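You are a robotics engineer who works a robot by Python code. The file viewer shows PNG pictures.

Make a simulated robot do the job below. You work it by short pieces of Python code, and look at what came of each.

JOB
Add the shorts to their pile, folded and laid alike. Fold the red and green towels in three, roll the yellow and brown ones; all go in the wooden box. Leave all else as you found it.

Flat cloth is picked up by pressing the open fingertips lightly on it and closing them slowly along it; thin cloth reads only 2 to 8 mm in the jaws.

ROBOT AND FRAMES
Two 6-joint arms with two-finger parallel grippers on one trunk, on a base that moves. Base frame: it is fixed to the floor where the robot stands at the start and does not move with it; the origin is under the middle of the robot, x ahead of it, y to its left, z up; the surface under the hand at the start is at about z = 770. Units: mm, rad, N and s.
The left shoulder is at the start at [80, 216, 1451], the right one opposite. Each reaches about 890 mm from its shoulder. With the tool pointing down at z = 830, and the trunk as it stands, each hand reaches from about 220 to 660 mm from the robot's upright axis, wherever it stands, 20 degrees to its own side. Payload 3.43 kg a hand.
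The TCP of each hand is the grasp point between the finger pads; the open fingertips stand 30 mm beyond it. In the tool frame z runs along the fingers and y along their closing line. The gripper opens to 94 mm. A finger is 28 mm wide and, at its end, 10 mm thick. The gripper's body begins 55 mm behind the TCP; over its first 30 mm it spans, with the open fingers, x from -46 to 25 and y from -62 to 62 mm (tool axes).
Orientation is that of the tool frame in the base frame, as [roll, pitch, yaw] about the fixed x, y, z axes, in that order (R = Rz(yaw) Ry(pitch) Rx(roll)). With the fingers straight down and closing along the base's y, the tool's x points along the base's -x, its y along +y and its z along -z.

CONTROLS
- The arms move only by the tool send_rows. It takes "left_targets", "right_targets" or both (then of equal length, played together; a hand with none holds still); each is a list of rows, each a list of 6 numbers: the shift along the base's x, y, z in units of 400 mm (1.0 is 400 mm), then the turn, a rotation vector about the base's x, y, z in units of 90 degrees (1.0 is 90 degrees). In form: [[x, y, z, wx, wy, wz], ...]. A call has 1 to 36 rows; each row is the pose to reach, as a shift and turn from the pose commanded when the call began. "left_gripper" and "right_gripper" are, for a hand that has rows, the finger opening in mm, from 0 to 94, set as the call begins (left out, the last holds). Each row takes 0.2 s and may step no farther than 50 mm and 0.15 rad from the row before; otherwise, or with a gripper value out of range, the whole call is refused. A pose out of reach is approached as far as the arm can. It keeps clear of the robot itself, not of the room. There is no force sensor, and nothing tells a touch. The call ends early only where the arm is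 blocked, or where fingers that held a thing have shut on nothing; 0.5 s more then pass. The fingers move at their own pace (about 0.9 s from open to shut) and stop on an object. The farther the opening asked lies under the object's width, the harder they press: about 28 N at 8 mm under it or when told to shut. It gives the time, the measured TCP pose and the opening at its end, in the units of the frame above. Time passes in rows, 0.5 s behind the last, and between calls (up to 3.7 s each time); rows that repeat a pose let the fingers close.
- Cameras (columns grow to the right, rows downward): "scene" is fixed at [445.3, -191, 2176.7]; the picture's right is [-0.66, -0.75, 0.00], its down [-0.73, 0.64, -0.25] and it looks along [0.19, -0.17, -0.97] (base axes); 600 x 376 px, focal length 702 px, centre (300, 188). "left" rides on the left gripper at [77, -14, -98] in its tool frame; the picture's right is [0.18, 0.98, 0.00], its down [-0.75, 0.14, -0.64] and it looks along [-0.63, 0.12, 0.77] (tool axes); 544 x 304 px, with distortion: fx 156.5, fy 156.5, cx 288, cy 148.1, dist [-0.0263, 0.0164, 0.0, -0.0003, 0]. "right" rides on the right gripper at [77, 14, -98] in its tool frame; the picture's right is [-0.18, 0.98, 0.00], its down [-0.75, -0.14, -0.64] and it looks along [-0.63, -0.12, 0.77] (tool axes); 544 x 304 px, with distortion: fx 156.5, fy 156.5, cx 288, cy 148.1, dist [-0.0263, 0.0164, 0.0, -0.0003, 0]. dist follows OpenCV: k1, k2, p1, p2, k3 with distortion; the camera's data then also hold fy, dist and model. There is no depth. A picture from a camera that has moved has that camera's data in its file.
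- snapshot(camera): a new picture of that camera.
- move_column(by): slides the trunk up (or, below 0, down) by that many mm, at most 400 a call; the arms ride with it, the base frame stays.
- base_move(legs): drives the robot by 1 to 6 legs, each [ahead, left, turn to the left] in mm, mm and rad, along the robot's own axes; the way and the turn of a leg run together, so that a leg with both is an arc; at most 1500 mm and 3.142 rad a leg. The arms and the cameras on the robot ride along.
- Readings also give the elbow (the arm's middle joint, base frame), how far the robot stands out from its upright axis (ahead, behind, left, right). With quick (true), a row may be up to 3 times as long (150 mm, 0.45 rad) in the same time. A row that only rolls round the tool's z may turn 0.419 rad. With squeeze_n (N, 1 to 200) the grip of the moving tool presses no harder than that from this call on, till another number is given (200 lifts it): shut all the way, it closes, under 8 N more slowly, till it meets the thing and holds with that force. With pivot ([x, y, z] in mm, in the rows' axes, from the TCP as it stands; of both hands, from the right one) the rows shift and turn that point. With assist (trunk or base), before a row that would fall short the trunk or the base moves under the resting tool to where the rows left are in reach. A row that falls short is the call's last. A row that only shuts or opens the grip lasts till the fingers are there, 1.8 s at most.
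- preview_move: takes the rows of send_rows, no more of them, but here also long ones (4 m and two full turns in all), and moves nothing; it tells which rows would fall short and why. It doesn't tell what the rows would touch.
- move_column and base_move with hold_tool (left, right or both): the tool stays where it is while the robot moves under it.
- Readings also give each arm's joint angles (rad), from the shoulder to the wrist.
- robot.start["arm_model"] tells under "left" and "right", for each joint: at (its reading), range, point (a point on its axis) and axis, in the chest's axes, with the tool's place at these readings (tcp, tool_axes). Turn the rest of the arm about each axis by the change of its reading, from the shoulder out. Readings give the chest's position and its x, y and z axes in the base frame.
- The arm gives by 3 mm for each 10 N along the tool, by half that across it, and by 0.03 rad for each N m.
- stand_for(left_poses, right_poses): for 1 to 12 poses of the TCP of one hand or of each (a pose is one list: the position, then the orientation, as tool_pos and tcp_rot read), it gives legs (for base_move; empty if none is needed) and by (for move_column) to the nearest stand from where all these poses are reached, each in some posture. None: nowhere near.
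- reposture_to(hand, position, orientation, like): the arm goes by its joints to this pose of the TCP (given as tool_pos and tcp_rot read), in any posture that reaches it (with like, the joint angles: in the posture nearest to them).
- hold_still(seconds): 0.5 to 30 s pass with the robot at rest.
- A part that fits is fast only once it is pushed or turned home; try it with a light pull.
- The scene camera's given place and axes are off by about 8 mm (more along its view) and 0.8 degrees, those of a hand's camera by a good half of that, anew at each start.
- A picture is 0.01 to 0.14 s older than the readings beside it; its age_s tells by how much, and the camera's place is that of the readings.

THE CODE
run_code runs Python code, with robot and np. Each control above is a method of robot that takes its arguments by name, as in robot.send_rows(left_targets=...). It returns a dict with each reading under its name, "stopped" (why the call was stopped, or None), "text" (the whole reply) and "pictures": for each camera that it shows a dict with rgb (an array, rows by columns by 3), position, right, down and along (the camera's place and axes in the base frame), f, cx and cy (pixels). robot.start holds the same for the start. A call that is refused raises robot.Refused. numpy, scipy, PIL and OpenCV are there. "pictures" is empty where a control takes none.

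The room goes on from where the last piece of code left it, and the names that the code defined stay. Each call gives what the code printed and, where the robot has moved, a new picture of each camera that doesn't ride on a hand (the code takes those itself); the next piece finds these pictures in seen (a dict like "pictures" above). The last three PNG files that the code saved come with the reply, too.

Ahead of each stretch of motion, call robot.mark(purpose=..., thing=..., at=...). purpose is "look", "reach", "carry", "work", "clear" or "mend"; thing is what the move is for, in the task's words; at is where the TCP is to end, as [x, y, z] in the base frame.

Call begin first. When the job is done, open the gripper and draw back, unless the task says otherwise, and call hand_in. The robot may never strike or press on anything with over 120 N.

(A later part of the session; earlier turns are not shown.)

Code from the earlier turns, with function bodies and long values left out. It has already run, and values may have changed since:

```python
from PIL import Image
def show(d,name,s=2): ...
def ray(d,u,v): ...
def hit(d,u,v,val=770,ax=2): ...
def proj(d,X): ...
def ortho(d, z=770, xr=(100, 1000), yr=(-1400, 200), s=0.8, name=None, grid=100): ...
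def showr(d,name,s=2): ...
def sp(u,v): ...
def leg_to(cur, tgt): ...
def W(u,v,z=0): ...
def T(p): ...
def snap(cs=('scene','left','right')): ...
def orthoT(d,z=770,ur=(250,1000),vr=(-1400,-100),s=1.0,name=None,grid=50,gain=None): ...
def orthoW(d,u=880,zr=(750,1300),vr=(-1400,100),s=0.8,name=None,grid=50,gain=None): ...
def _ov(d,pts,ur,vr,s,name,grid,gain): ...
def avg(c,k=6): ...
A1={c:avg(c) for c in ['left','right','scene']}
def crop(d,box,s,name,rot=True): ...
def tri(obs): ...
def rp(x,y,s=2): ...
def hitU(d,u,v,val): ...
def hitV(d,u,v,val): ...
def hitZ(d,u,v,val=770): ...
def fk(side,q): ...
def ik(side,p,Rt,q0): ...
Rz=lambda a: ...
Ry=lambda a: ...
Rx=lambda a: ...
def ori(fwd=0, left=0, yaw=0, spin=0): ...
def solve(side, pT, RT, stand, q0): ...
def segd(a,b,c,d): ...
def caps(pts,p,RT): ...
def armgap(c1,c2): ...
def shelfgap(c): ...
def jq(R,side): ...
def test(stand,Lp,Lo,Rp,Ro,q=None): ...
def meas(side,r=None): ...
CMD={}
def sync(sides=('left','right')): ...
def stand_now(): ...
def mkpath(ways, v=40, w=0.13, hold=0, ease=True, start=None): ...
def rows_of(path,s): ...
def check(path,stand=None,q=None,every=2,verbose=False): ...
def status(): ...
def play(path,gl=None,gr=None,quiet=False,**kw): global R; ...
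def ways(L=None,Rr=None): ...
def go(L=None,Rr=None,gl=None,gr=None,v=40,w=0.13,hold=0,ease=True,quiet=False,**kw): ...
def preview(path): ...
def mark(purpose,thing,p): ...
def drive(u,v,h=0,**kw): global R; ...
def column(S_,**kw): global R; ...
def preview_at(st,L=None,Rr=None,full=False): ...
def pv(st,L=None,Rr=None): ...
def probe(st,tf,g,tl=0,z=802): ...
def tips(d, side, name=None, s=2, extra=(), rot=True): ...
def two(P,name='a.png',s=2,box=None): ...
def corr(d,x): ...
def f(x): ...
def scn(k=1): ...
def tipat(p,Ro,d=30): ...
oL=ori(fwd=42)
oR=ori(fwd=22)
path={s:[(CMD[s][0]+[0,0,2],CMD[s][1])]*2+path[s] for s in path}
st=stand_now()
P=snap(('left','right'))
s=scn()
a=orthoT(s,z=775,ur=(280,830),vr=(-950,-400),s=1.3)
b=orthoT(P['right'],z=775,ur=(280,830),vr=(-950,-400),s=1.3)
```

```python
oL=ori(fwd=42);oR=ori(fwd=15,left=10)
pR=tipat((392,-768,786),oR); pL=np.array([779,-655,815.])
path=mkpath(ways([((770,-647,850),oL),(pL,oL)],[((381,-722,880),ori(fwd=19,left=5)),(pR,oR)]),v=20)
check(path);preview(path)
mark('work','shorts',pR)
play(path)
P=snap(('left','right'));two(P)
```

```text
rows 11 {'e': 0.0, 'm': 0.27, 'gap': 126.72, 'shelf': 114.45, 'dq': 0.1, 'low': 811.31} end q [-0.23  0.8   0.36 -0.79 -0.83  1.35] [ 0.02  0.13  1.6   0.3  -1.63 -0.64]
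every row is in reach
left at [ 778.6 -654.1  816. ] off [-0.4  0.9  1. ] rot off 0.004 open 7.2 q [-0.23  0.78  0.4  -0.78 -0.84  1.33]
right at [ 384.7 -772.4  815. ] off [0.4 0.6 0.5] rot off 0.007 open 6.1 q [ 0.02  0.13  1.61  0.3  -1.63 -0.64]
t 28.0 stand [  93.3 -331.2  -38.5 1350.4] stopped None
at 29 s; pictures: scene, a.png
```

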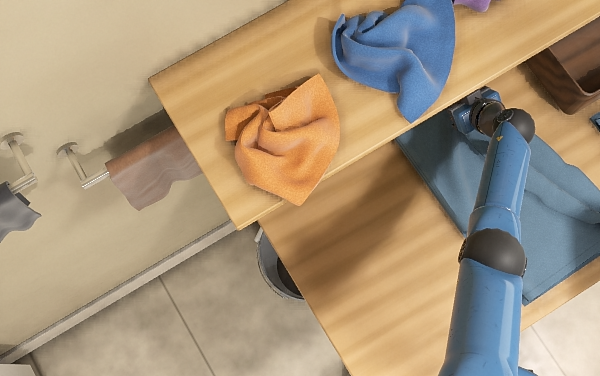

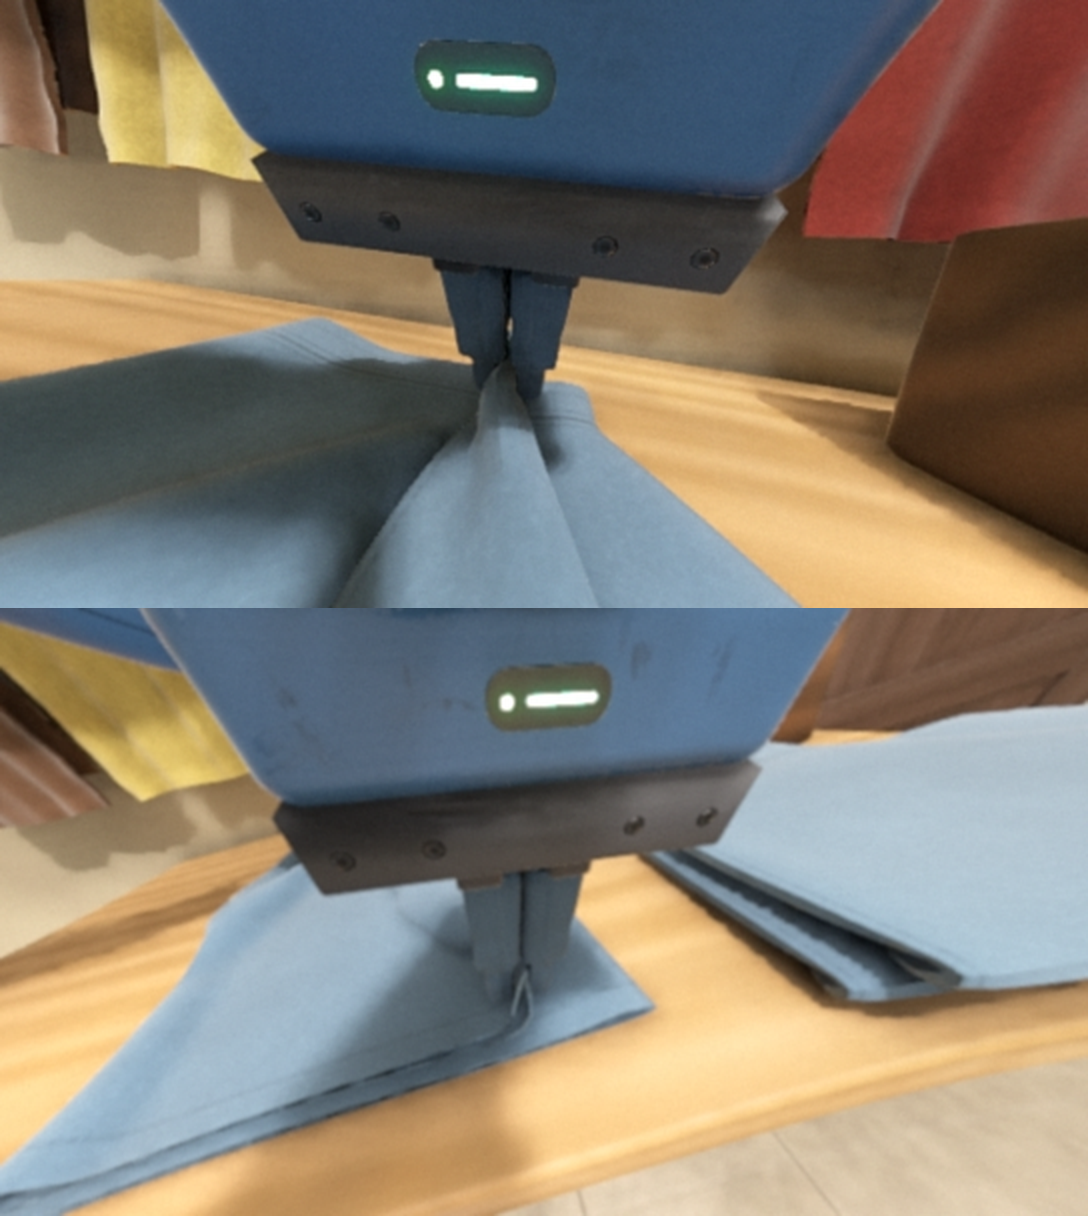

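```python
s=scn(3); a=orthoT(s,z=777,ur=(280,830),vr=(-950,-400),s=1.3)
b=orthoT(P['right'],z=776,ur=(280,830),vr=(-950,-400),s=1.3)
Image.fromarray(np.hstack([a,b])).save('a.png')
```

```text
at 34 s; pictures: a.png
```

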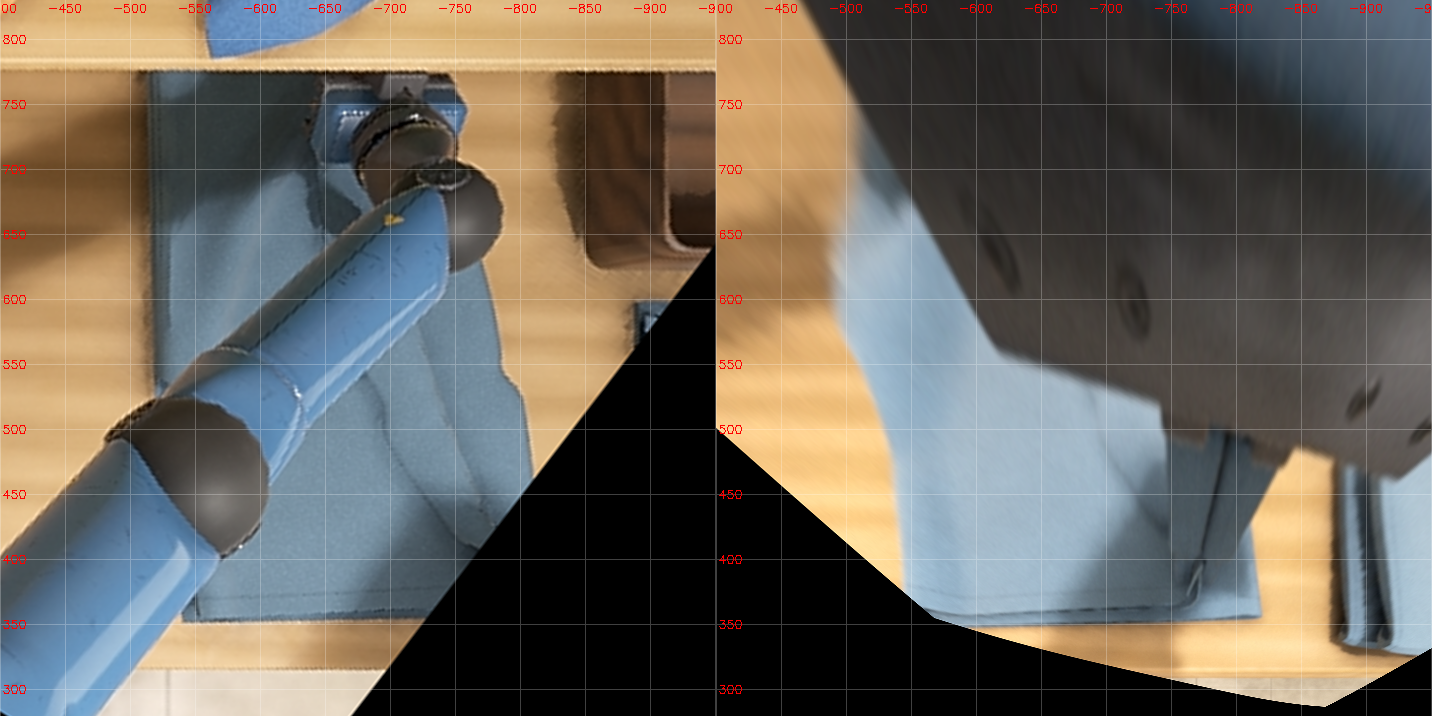

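```python
pL2=CMD['left'][0]+[-6,-14,6]; pR2=CMD['right'][0]+[0,-20,6]
mark('clear','shorts',pR2)
go([(pL2,CMD['left'][1])],[(pR2,CMD['right'][1])],gl=60,gr=60,v=7,hold=1,squeeze_n=200)
P=snap(('left','right'));two(P)
```

```text
left at [ 772.5 -667.9  821.4] off [-0.5  1.1  0.4] rot off 0.004 open 59.5 q [-0.25  0.87  0.25 -0.83 -0.81  1.41]
right at [ 384.1 -792.   820.7] off [-0.2  1.1  0.2] rot off 0.006 open 59.8 q [ 0.06  0.16  1.58  0.3  -1.65 -0.67]
t 35.3 stand [  93.4 -331.5  -38.5 1350.4] stopped None
at 35 s; pictures: scene, a.png
```

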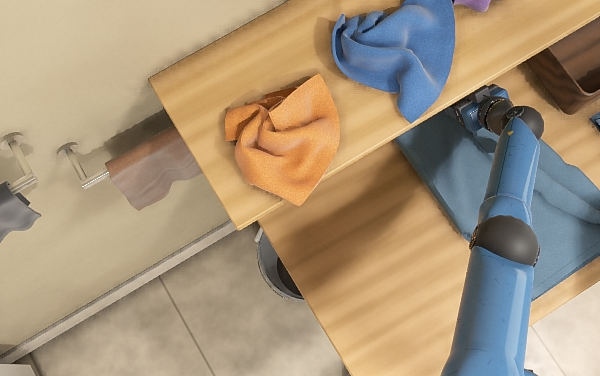

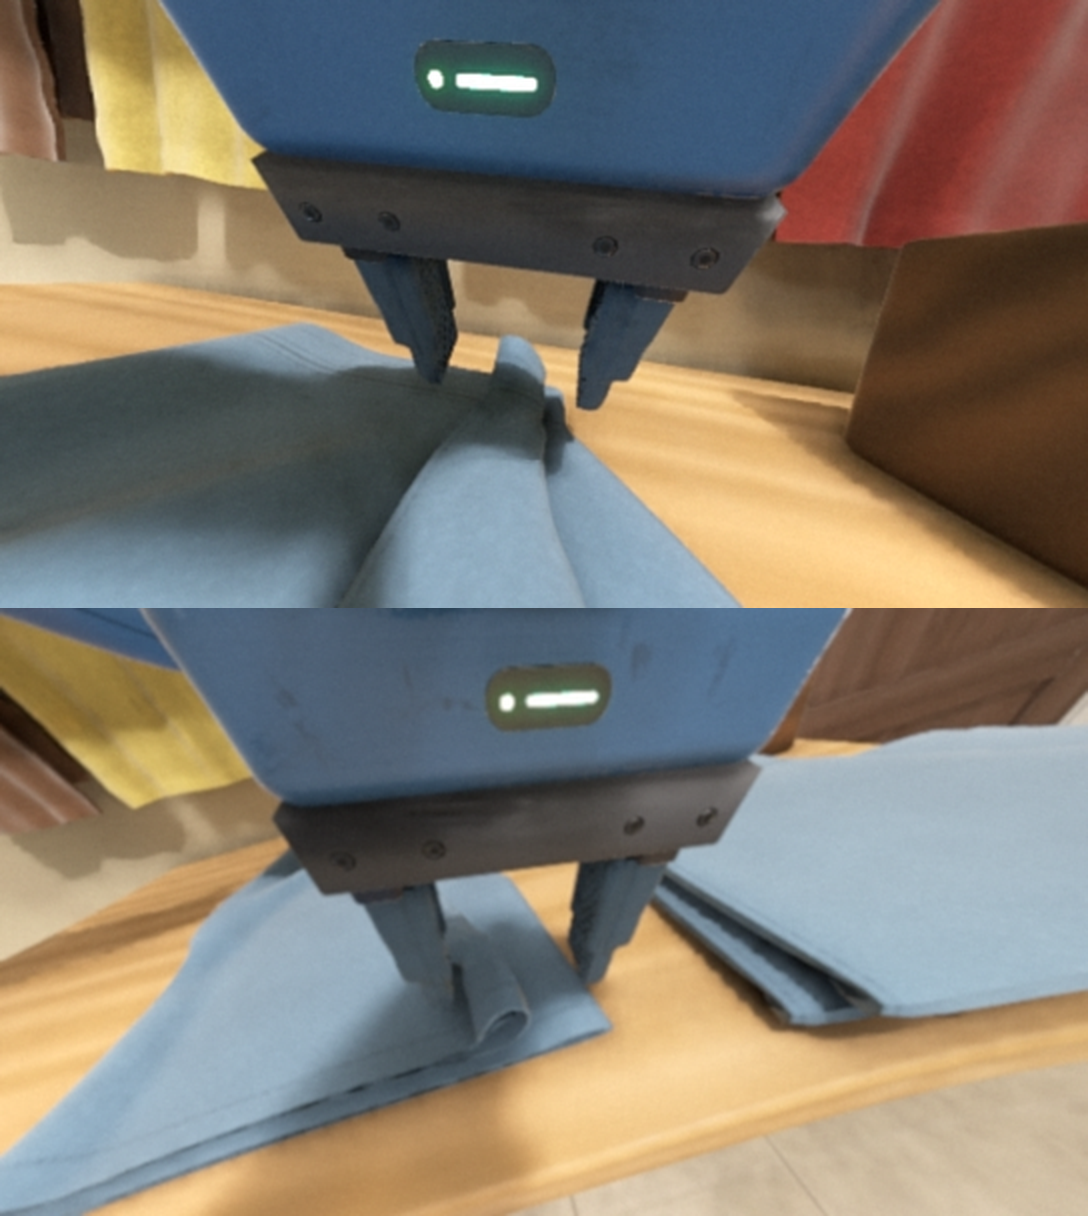

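```python
def lowtip(Ro,op,which=None):
    # offset from TCP of the lowest fingertip corner (height) and that finger's tip centre
    best=None
    for sg in ((1,-1) if which is None else (which,)):
        cs=[Ro@np.array([x,sg*y,30]) for x in(-13,13) for y in(op/2,op/2+9)]
        z=min(c[2] for c in cs); c=Ro@np.array([0,sg*(op/2+4.5),30])
        if best is None or z<best[2]: best=np.array([c[0],c[1],z])
    return best
def place(p,Ro,op,which=None): return np.array(p,float)-lowtip(Ro,op,which)
print('pile corner',tri([(P['right'],rp(878,1010-608)),(A1['right'],rp(270,590))]))
print('left finger now',CMD['right'][0]+lowtip(CMD['right'][1],60,1),CMD['left'][0]+lowtip(CMD['left'][1],60,1))
oR=ori(fwd=15,left=-22); oL=ori(fwd=42,left=-12,yaw=-10)
Rw=[(place((398,-742,790),ori(fwd=15,left=-10),60,1),ori(fwd=15,left=-10)),(place((398,-746,778.5),oR,60,1),oR),(place((398,-785,778.5),oR,60,1),oR),(place((398,-822,779),oR,60,1),oR)]
Lw=[(place((787,-626,788),ori(fwd=42,left=-6,yaw=-5),60,1),ori(fwd=42,left=-6,yaw=-5)),(place((785,-630,780),oL,60,1),oL),(place((785,-662,780),oL,60,1),oL),(place((785,-695,781),oL,60,1),oL)]
path=mkpath(ways(Lw,Rw),v=12)
print(Rw[-1][0]+lowtip(oR,60,-1))
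check(path);preview(path)
```

```text
pile corner (array([ 327., -898.,  789.]), [0.7, 0.7])
left finger now [ 392.         -754.02413252  793.8959143 ] [ 793.07391819 -634.5         790.00695735]
[ 398.         -885.97568597  804.84785495]
rows 13 {'e': 0.0, 'm': 0.26, 'gap': 192.65, 'shelf': 124.42, 'dq': 0.15, 'low': 814.26} end q [-0.25  0.84  0.3  -0.7  -0.56  1.32] [-0.06  0.08  1.66 -0.16 -1.3  -0.65]
every row is in reach
at 35 s; pictures: scene
```

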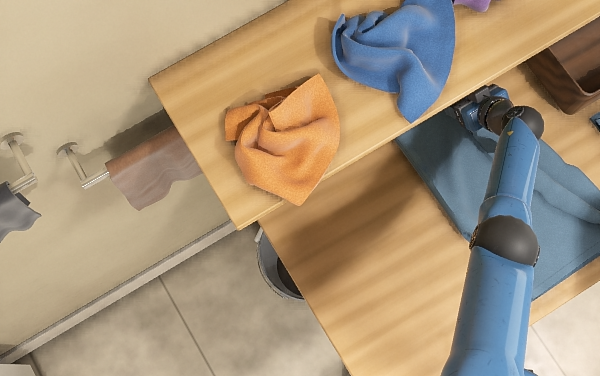

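```python
mark('work','shorts',Rw[-1][0])
play(path)
P=snap(('left','right'));two(P)
```

```text
left at [ 759.2 -719.7  820.2] off [-1.   0.5  0.8] rot off 0.005 open 59.5 q [-0.26  0.81  0.36 -0.67 -0.6   1.29]
right at [ 389.9 -842.2  823.9] off [-0.3  0.9  0.3] rot off 0.005 open 59.8 q [-0.06  0.07  1.66 -0.15 -1.3  -0.65]
t 38.3 stand [  93.4 -331.4  -38.5 1350.4] stopped None
at 38 s; pictures: scene, a.png
```

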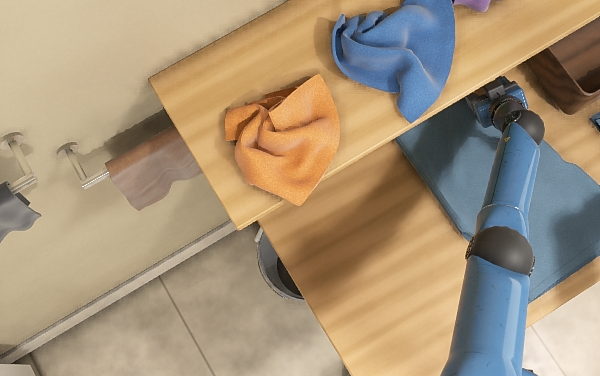

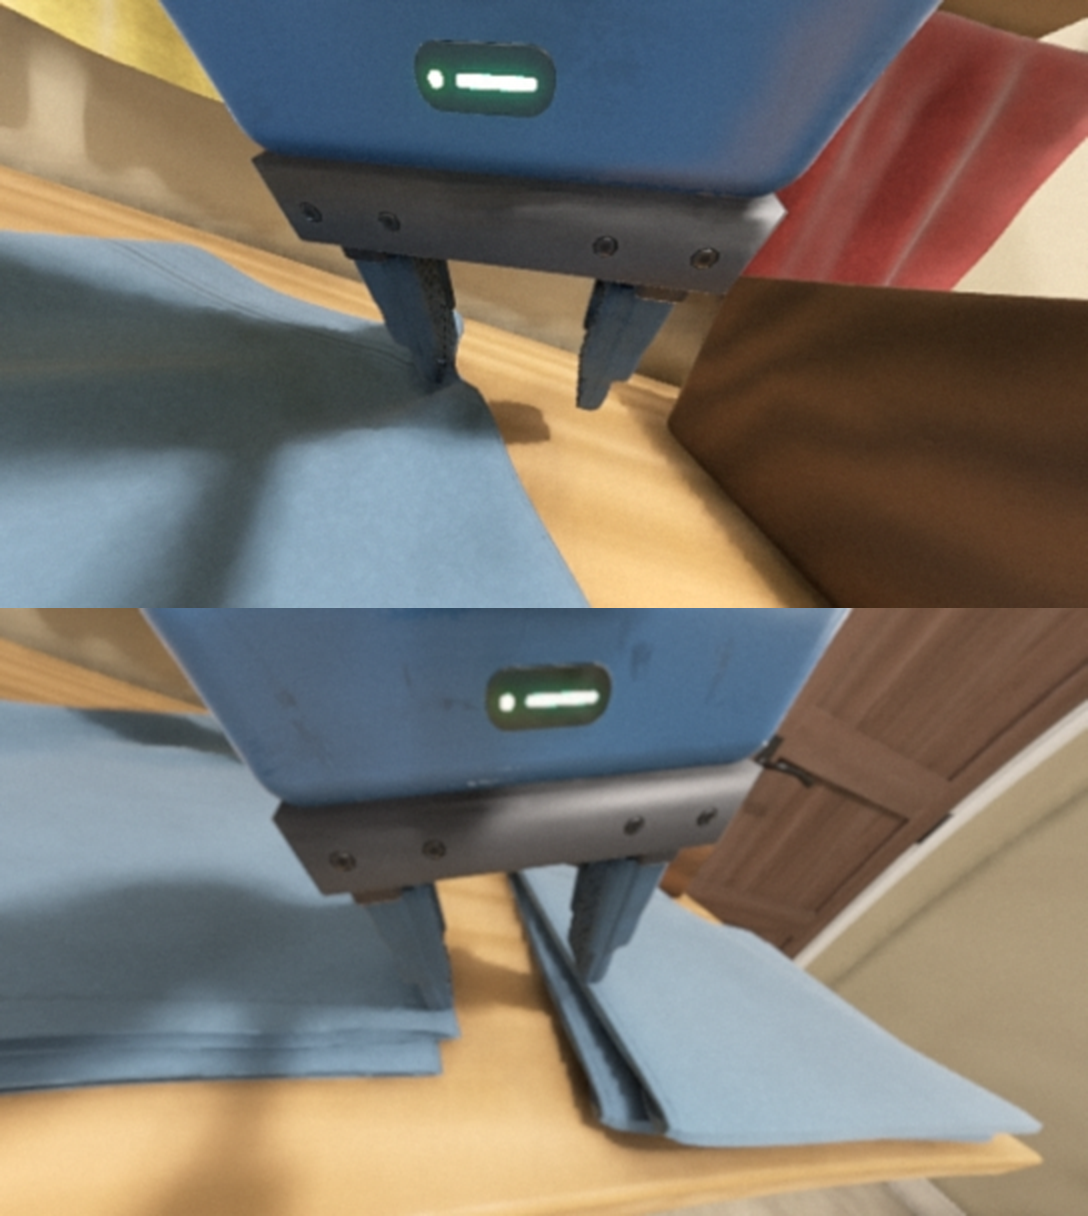

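```python
mark('clear','shorts',(759,-720,920))
column(1450)
mark('reach','shorts',(552,-535,870))
drive(20,-652,0)
P=snap(('left','right'));two(P,'b.png')
s=scn(3); orthoT(s,z=777,ur=(280,830),vr=(-950,-400),s=1.6,name='a.png');
```

```text
left at [ 759.7 -719.1  919. ] off [0. 0. 0.] rot off 0.000 open 59.5 q [-0.26  0.8   0.38 -0.66 -0.6   1.28]
right at [ 390.2 -842.7  922.9] off [0. 0. 0.] rot off 0.000 open 59.8 q [-0.06  0.08  1.66 -0.15 -1.3  -0.65]
t 40.2 stand [  93.6 -331.7  -38.5 1449.4] stopped None
left at [ 781.3 -539.4  919.9] off [0. 0. 0.] rot off 0.000 open 59.5 q [-0.26  0.8   0.38 -0.66 -0.6   1.28]
right at [ 568.7 -865.8  924.4] off [0. 0. 0.] rot off 0.000 open 59.8 q [-0.07  0.08  1.66 -0.15 -1.3  -0.65]
t 42.7 stand [  18.1 -650.1    0.  1449.4] stopped None
at 43 s; pictures: scene, b.png, a.png
```

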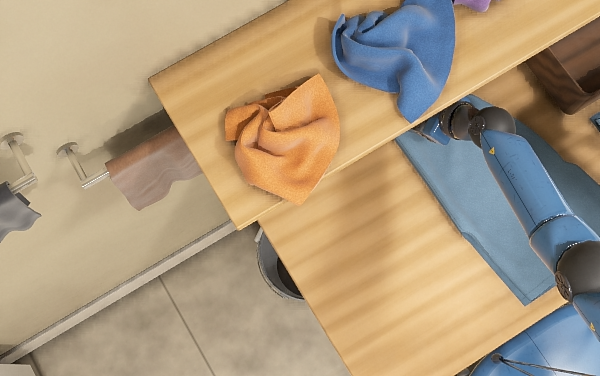

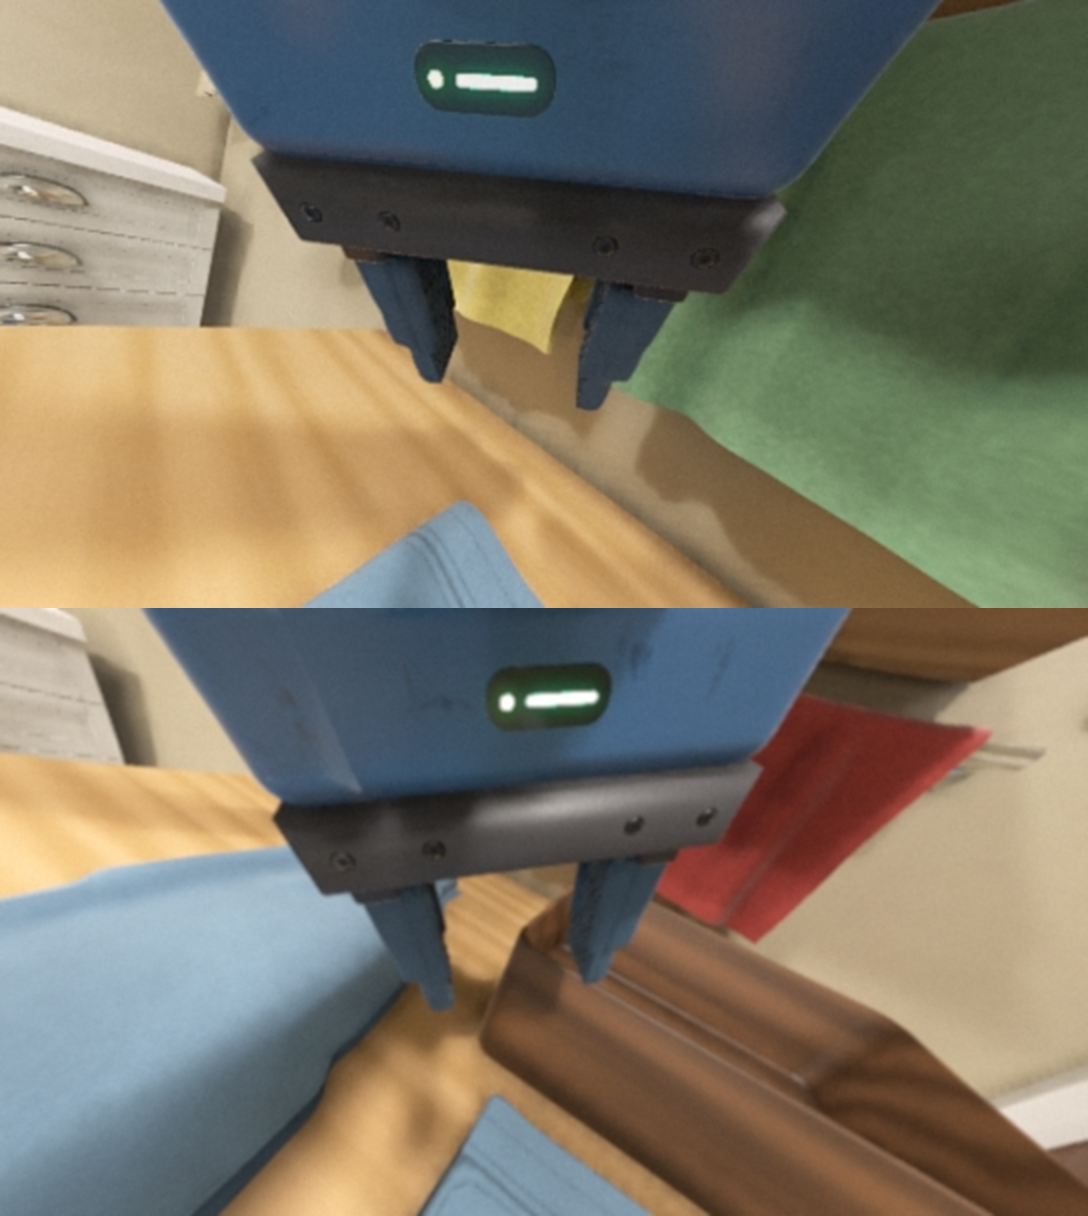

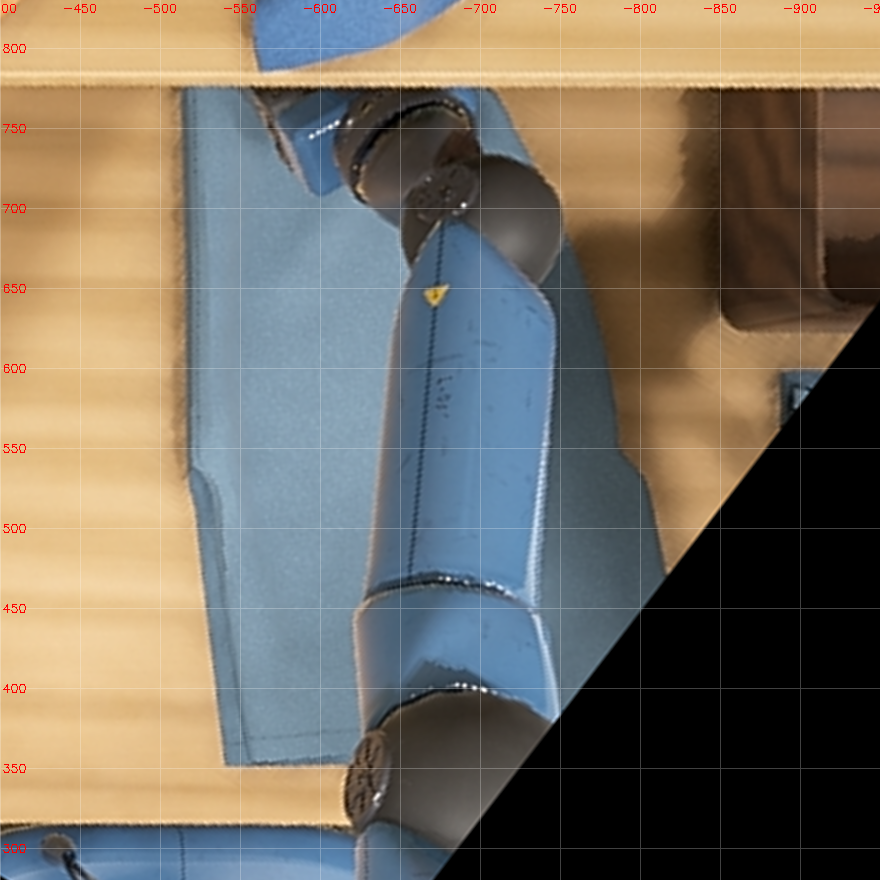

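```python
oL=ori(spin=-90);oR=ori(spin=90)
path=mkpath(ways([((600,-543,900),ori(fwd=10,spin=-60)),((553,-545,845),oL)],[((545,-790,905),ori(fwd=3,spin=75)),((553,-765,845),oR)]))
check(path);preview(path)
mark('reach','shorts',(553,-545,845))
play(path,gl=84,gr=84)
P=snap(('left','right'));two(P,'b.png')
```

```text
rows 19 {'e': 0.0, 'm': 0.37, 'gap': 129.93, 'shelf': 55.4, 'dq': 0.23, 'low': 917.17} end q [-0.24  0.34  1.12  0.   -1.46 -1.33] [-0.22  0.33  1.13  0.   -1.47 -1.35]
every row is in reach
left at [ 553.  -546.3  845. ] off [-0.  -1.3  0. ] rot off 0.005 open 83.5 q [-0.24  0.34  1.13  0.   -1.46 -1.33]
right at [ 553.2 -766.7  844.2] off [ 0.2 -1.7 -0.8] rot off 0.003 open 83.8 q [-0.22  0.33  1.13  0.   -1.47 -1.35]
t 46.9 stand [  18.6 -652.5    0.  1449.4] stopped None
at 47 s; pictures: scene, b.png
```

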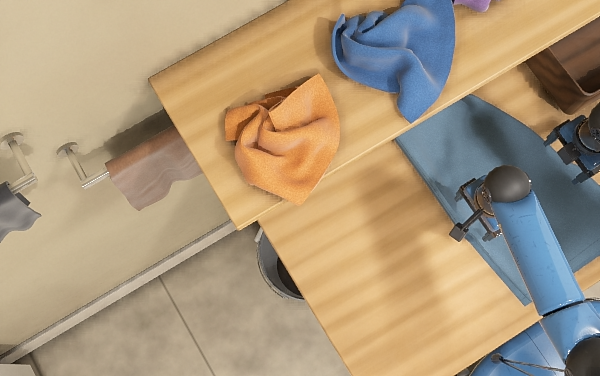

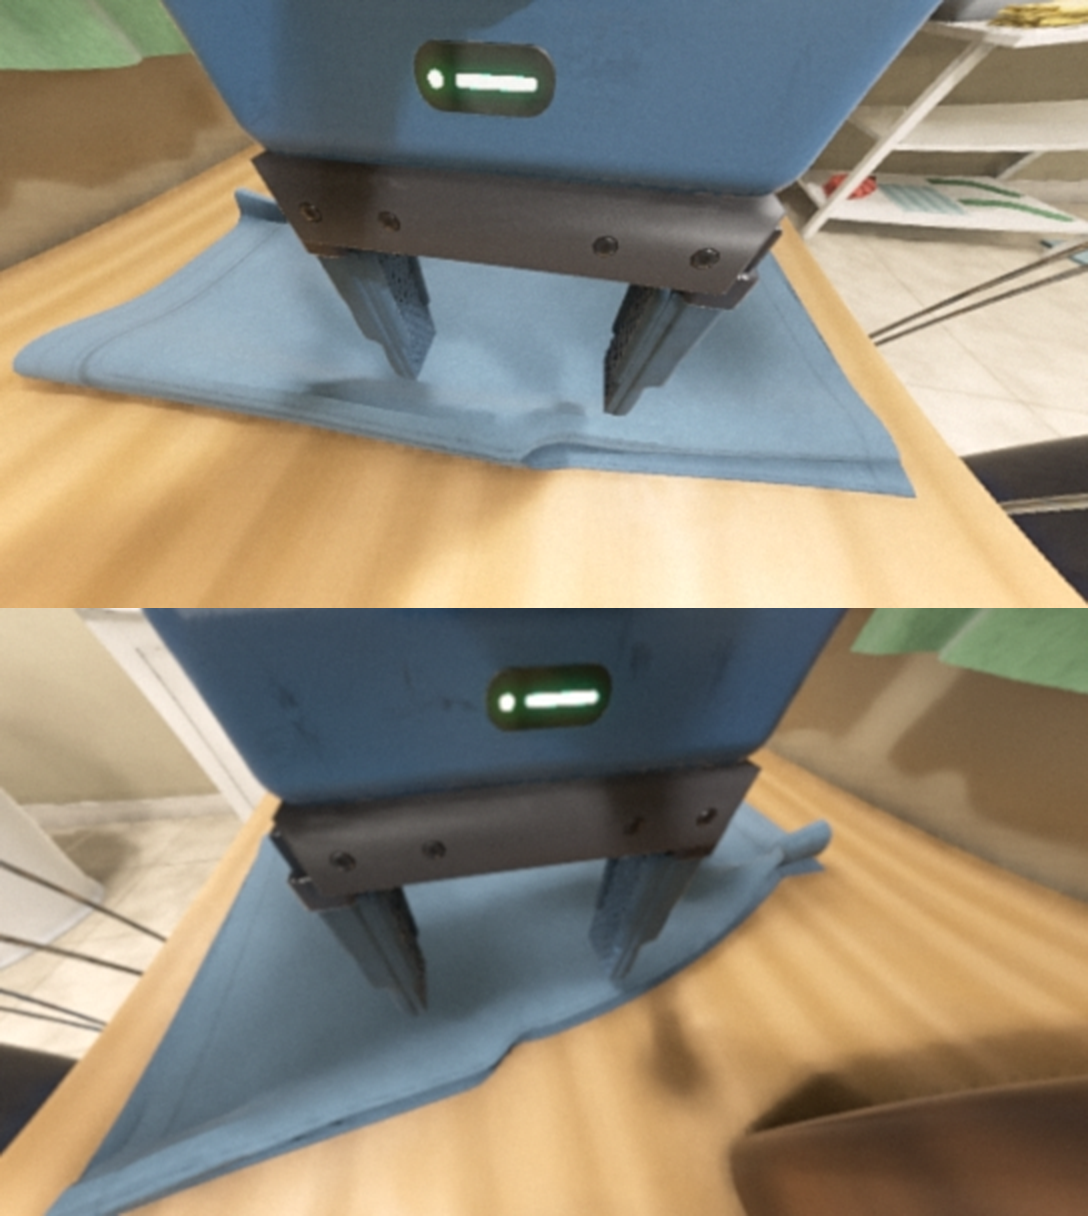

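```python
print('rack foot',hitZ(P['left'],*rp(808,234),0).round(), 'thing',hitZ(P['left'],*rp(1050,255),0).round())
a=orthoT(P['left'],z=777,ur=(330,850),vr=(-700,-460),s=1.8,grid=20);b=orthoT(P['right'],z=777,ur=(330,850),vr=(-880,-640),s=1.8,grid=20)
Image.fromarray(np.hstack([a,b])).save('a.png')
mark('reach','shorts',(553,-545,803))
go([((553,-545,803),oL)],[((553,-764,803),oR)],v=15)
P=snap(('left','right'));two(P,'b.png')
```

```text
rack foot [ -679. -2012.    -0.] thing [-1551. -1987.     0.]
left at [ 553.  -546.7  805.2] off [ 0.  -1.7  2.2] rot off 0.006 open 83.5 q [-0.24  0.39  0.92  0.   -1.3  -1.33]
right at [ 553.2 -765.6  804.9] off [ 0.2 -1.6  1.9] rot off 0.005 open 83.7 q [-0.22  0.38  0.93  0.   -1.31 -1.35]
t 48.3 stand [  16.9 -652.8    0.  1449.5] stopped None
at 48 s; pictures: scene, a.png, b.png
```

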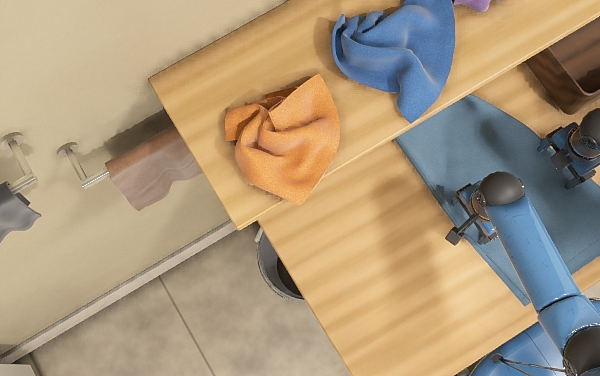

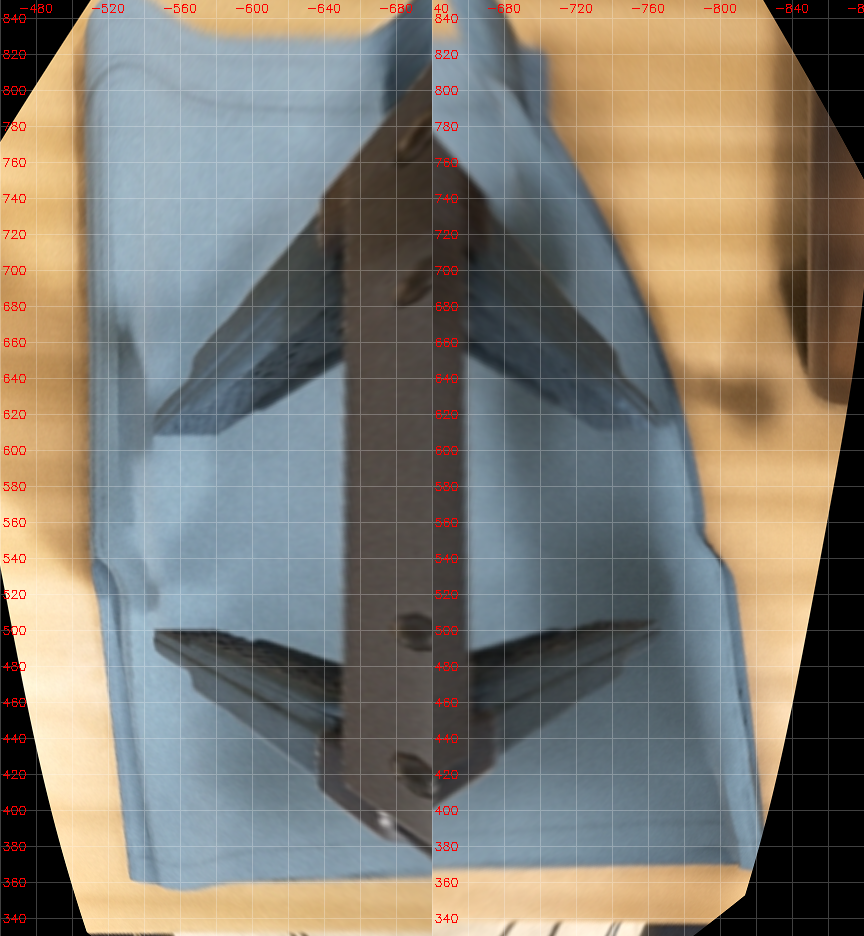

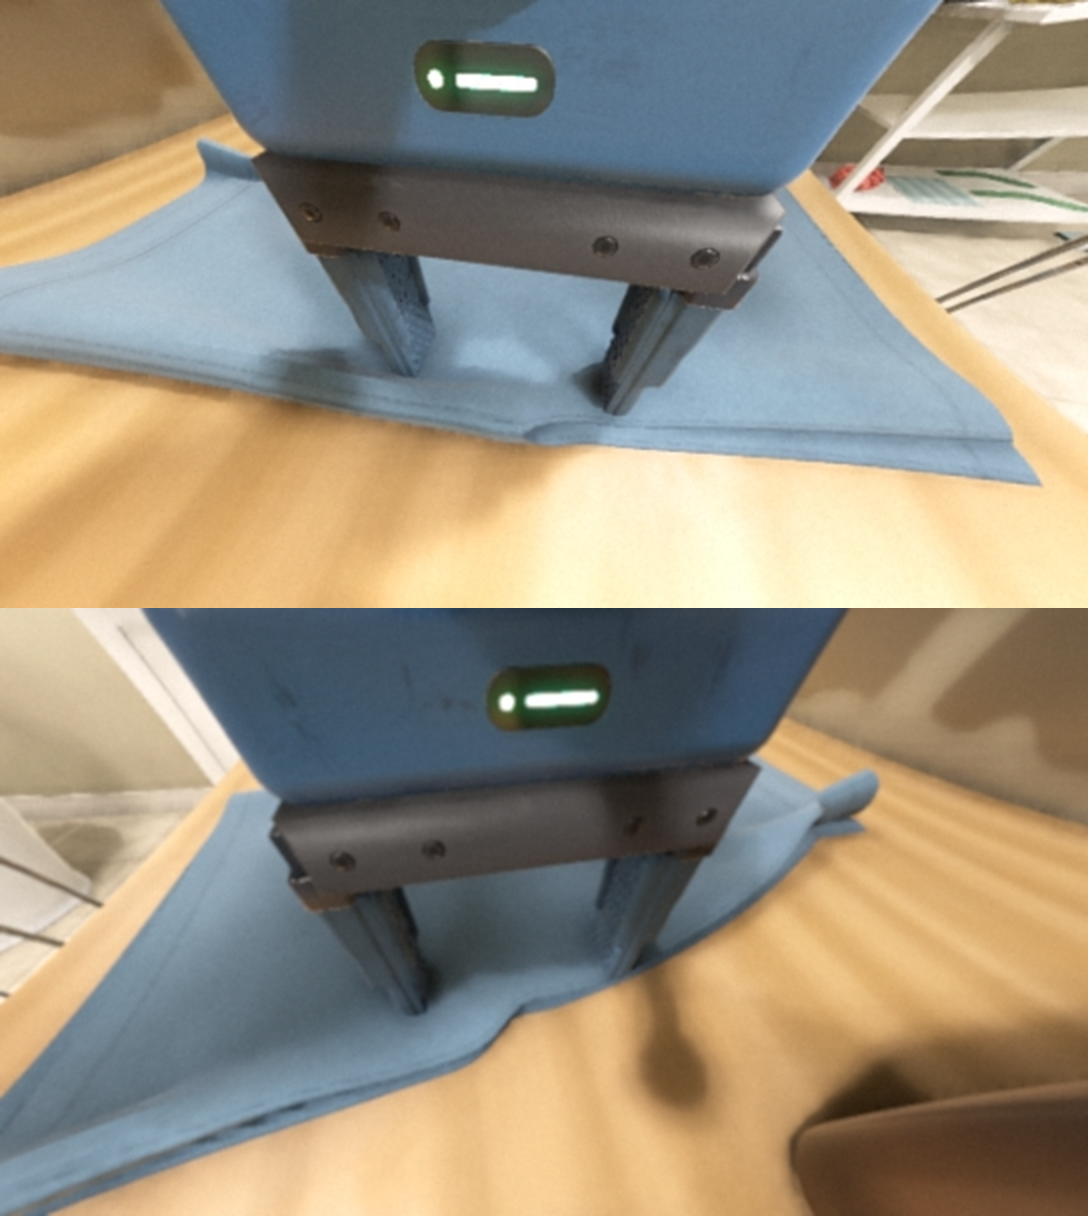

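```python
go([((553,-545,802),oL)],[((553,-764,802),oR)],gl=0,gr=0,hold=10,squeeze_n=7.5)
P=snap(('left','right'));two(P,'b.png')
```

```text
left at [ 553.7 -547.   804.8] off [ 0.7 -2.   2.8] rot off 0.007 open 53.4 q [-0.24  0.39  0.92  0.   -1.3  -1.33]
right at [ 553.4 -765.4  804.3] off [ 0.4 -1.4  2.3] rot off 0.004 open 53.4 q [-0.22  0.38  0.92  0.   -1.31 -1.35]
t 50.9 stand [  16.8 -652.4    0.  1449.4] stopped None
at 52 s; pictures: scene, b.png
```

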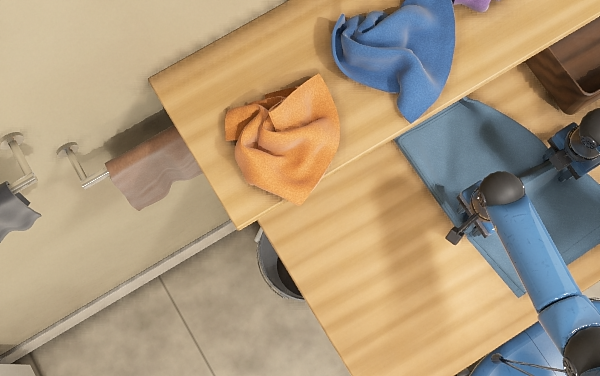

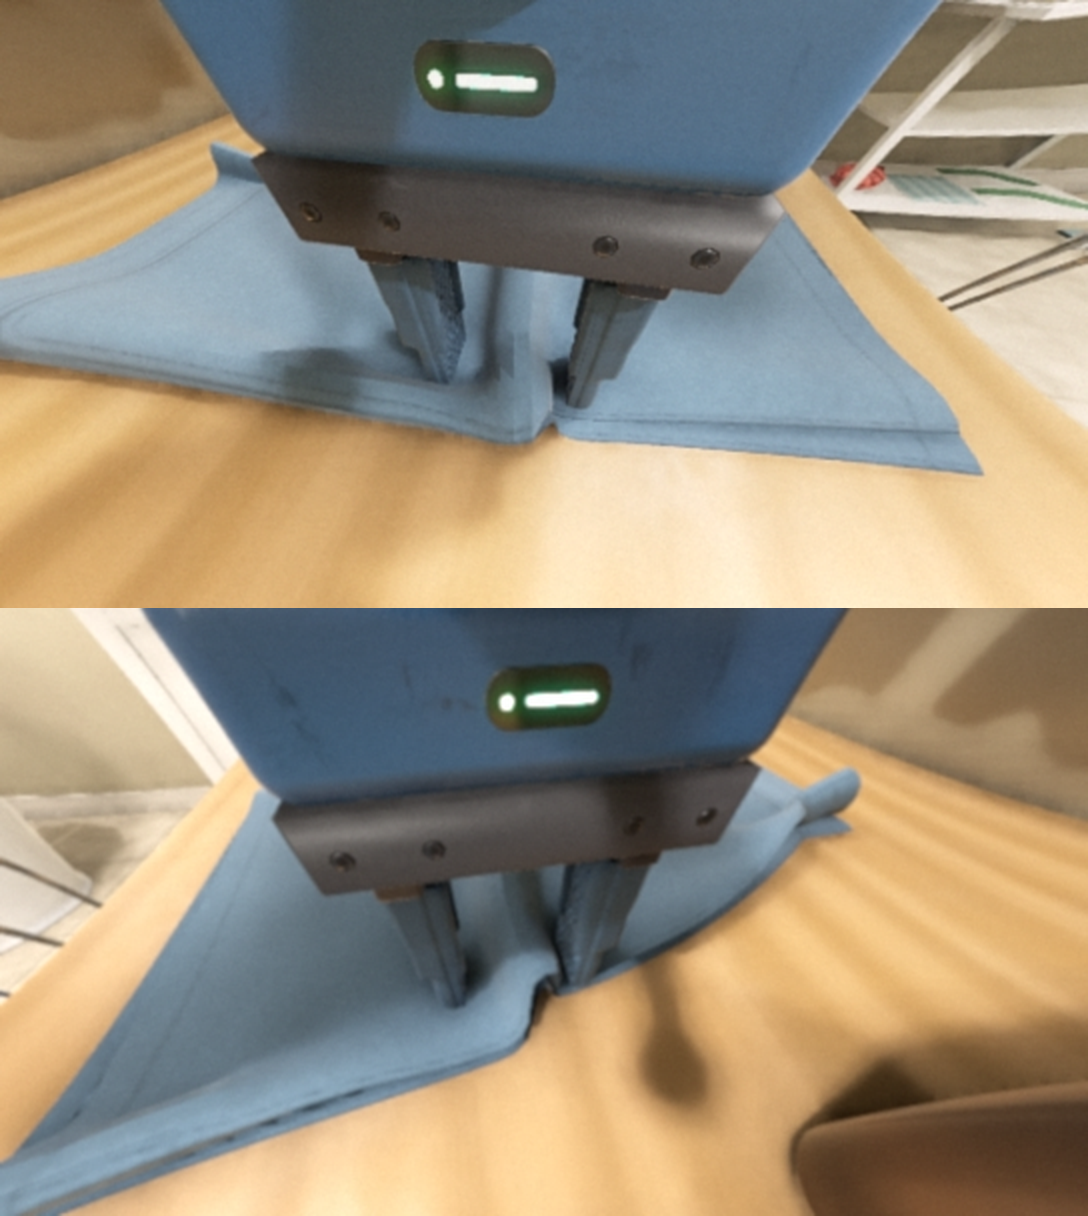

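```python
go([((553,-545,802.5),oL)],[((553,-764,802.5),oR)],gl=0,gr=0,hold=5,squeeze_n=30)
P=snap(('left','right'));two(P,'b.png')
```

```text
left at [ 554.2 -547.4  805.8] off [ 1.2 -2.4  3.3] rot off 0.005 open 9.3 q [-0.24  0.39  0.92  0.   -1.31 -1.33]
right at [ 555.  -764.8  805.7] off [ 2.  -0.8  3.2] rot off 0.010 open 9.0 q [-0.22  0.38  0.93  0.   -1.31 -1.35]
t 53.4 stand [  17.2 -652.6    0.  1449.4] stopped None
at 53 s; pictures: scene, b.png
```

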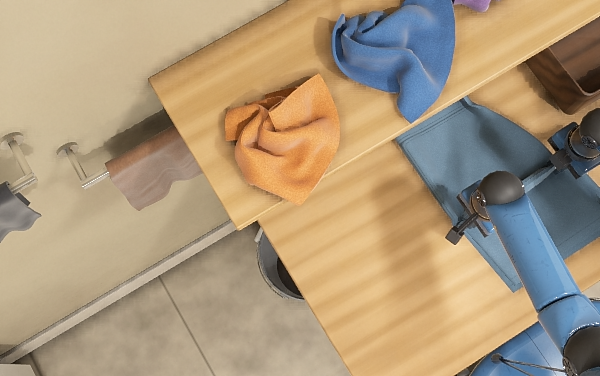

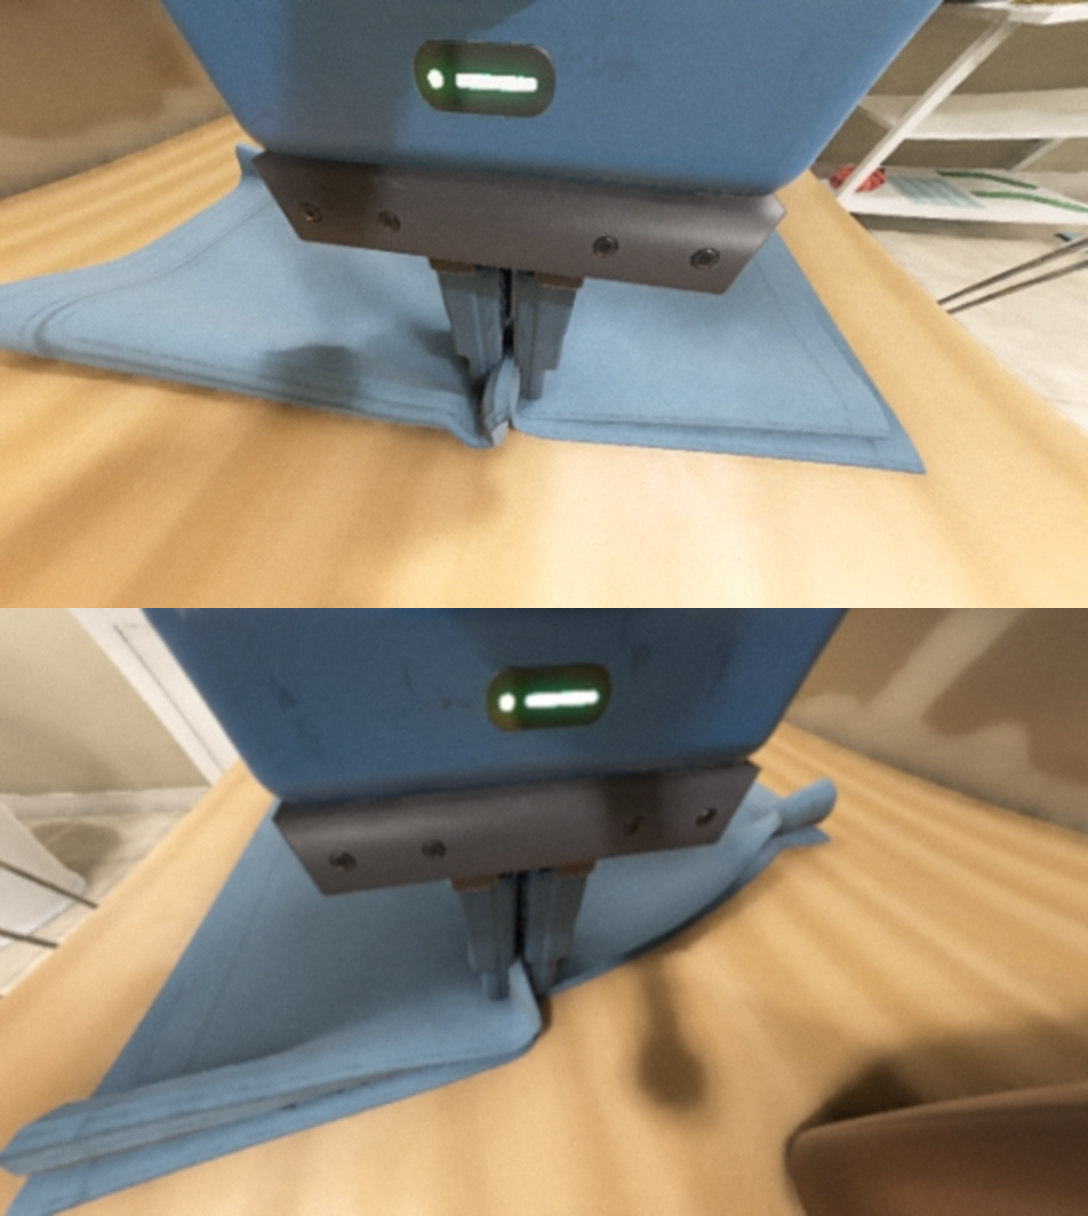

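```python
oL=ori(fwd=8,spin=-90);oR=ori(fwd=8,spin=90)
mark('carry','shorts',(560,-545,900))
go([((560,-545,900),oL)],[((560,-764,900),oR)],v=20)
P=snap(('left','right'));two(P,'b.png')
```

```text
left at [ 560.6 -547.   899.9] off [ 0.6 -2.  -0.1] rot off 0.005 open 7.4 q [-0.25  0.26  1.42 -0.04 -1.54 -1.33]
right at [ 560.4 -765.5  899.4] off [ 0.4 -1.5 -0.6] rot off 0.008 open 8.3 q [-0.23  0.25  1.42 -0.03 -1.54 -1.34]
t 55.2 stand [  19.3 -652.6    0.  1449.3] stopped None
at 55 s; pictures: scene, b.png
```

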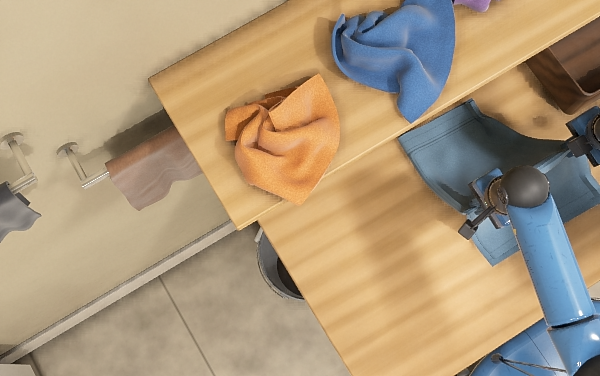

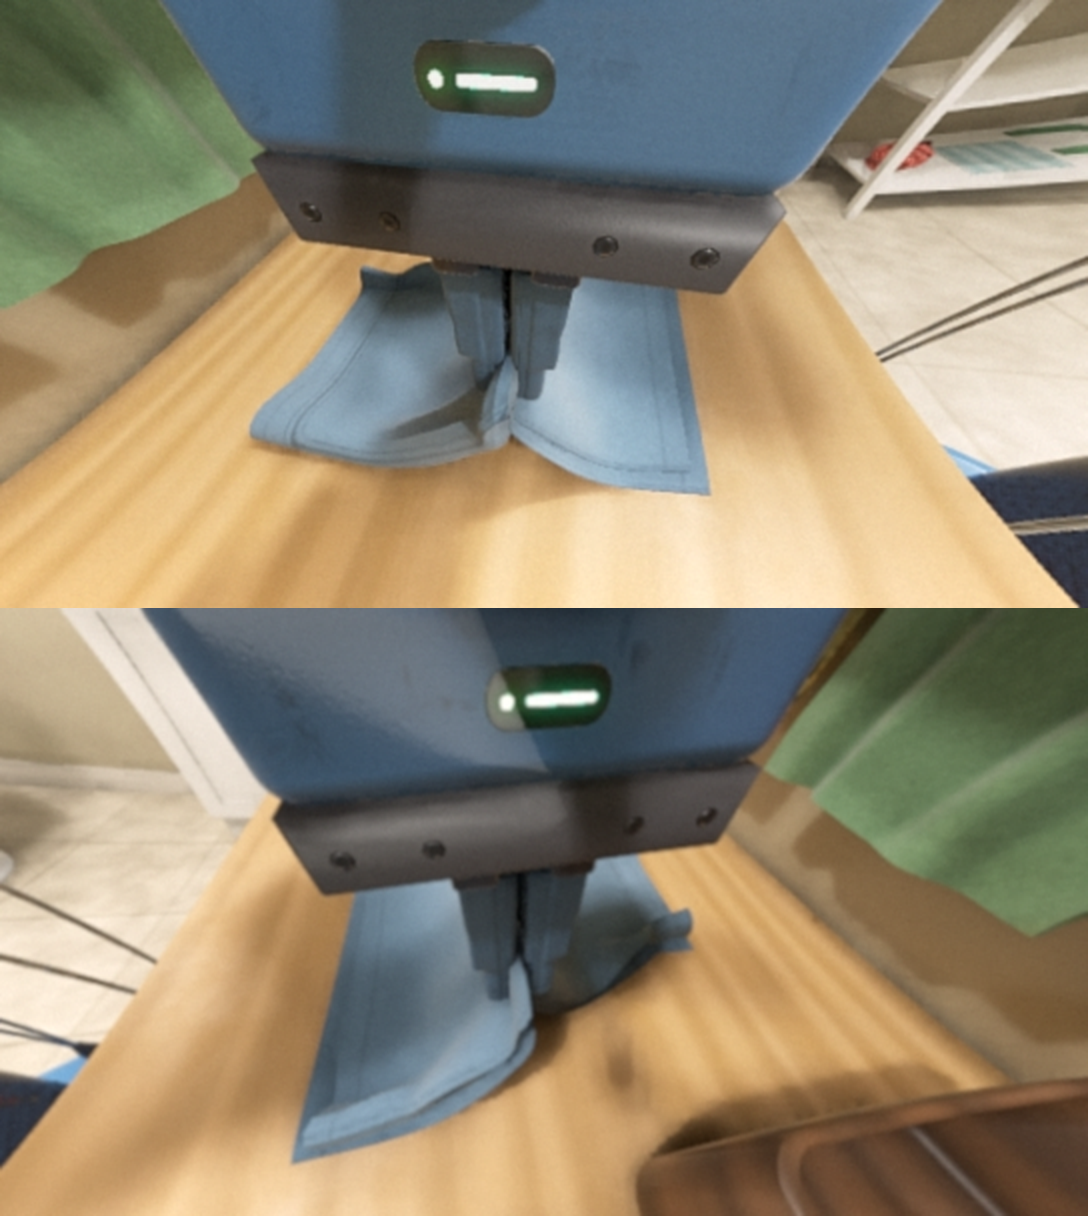

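```python
oL=ori(fwd=22,spin=-90);oR=ori(fwd=22,spin=90)
path=mkpath(ways([((588,-545,1082),oL)],[((588,-764,1082),oR)]),v=30)
check(path)
mark('carry','shorts',(588,-545,1082))
play(path)
P=snap(('left','right'));two(P,'b.png')
```

```text
rows 8 {'e': 0.0, 'm': 0.18, 'gap': 128.93, 'shelf': 44.64, 'dq': 0.08, 'low': 986.8} end q [-0.26  0.31  1.88 -0.1  -1.82 -1.36] [-0.25  0.31  1.89 -0.09 -1.82 -1.36]
left at [ 589.2 -546.6 1082.2] off [ 1.2 -1.6  0.2] rot off 0.006 open 7.4 q [-0.26  0.32  1.88 -0.1  -1.83 -1.36]
right at [ 588.8 -765.5 1081.6] off [ 0.8 -1.5 -0.4] rot off 0.004 open 8.2 q [-0.24  0.31  1.88 -0.09 -1.83 -1.37]
t 57.4 stand [  19.1 -652.6    0.  1449.3] stopped None
at 58 s; pictures: scene, b.png
```

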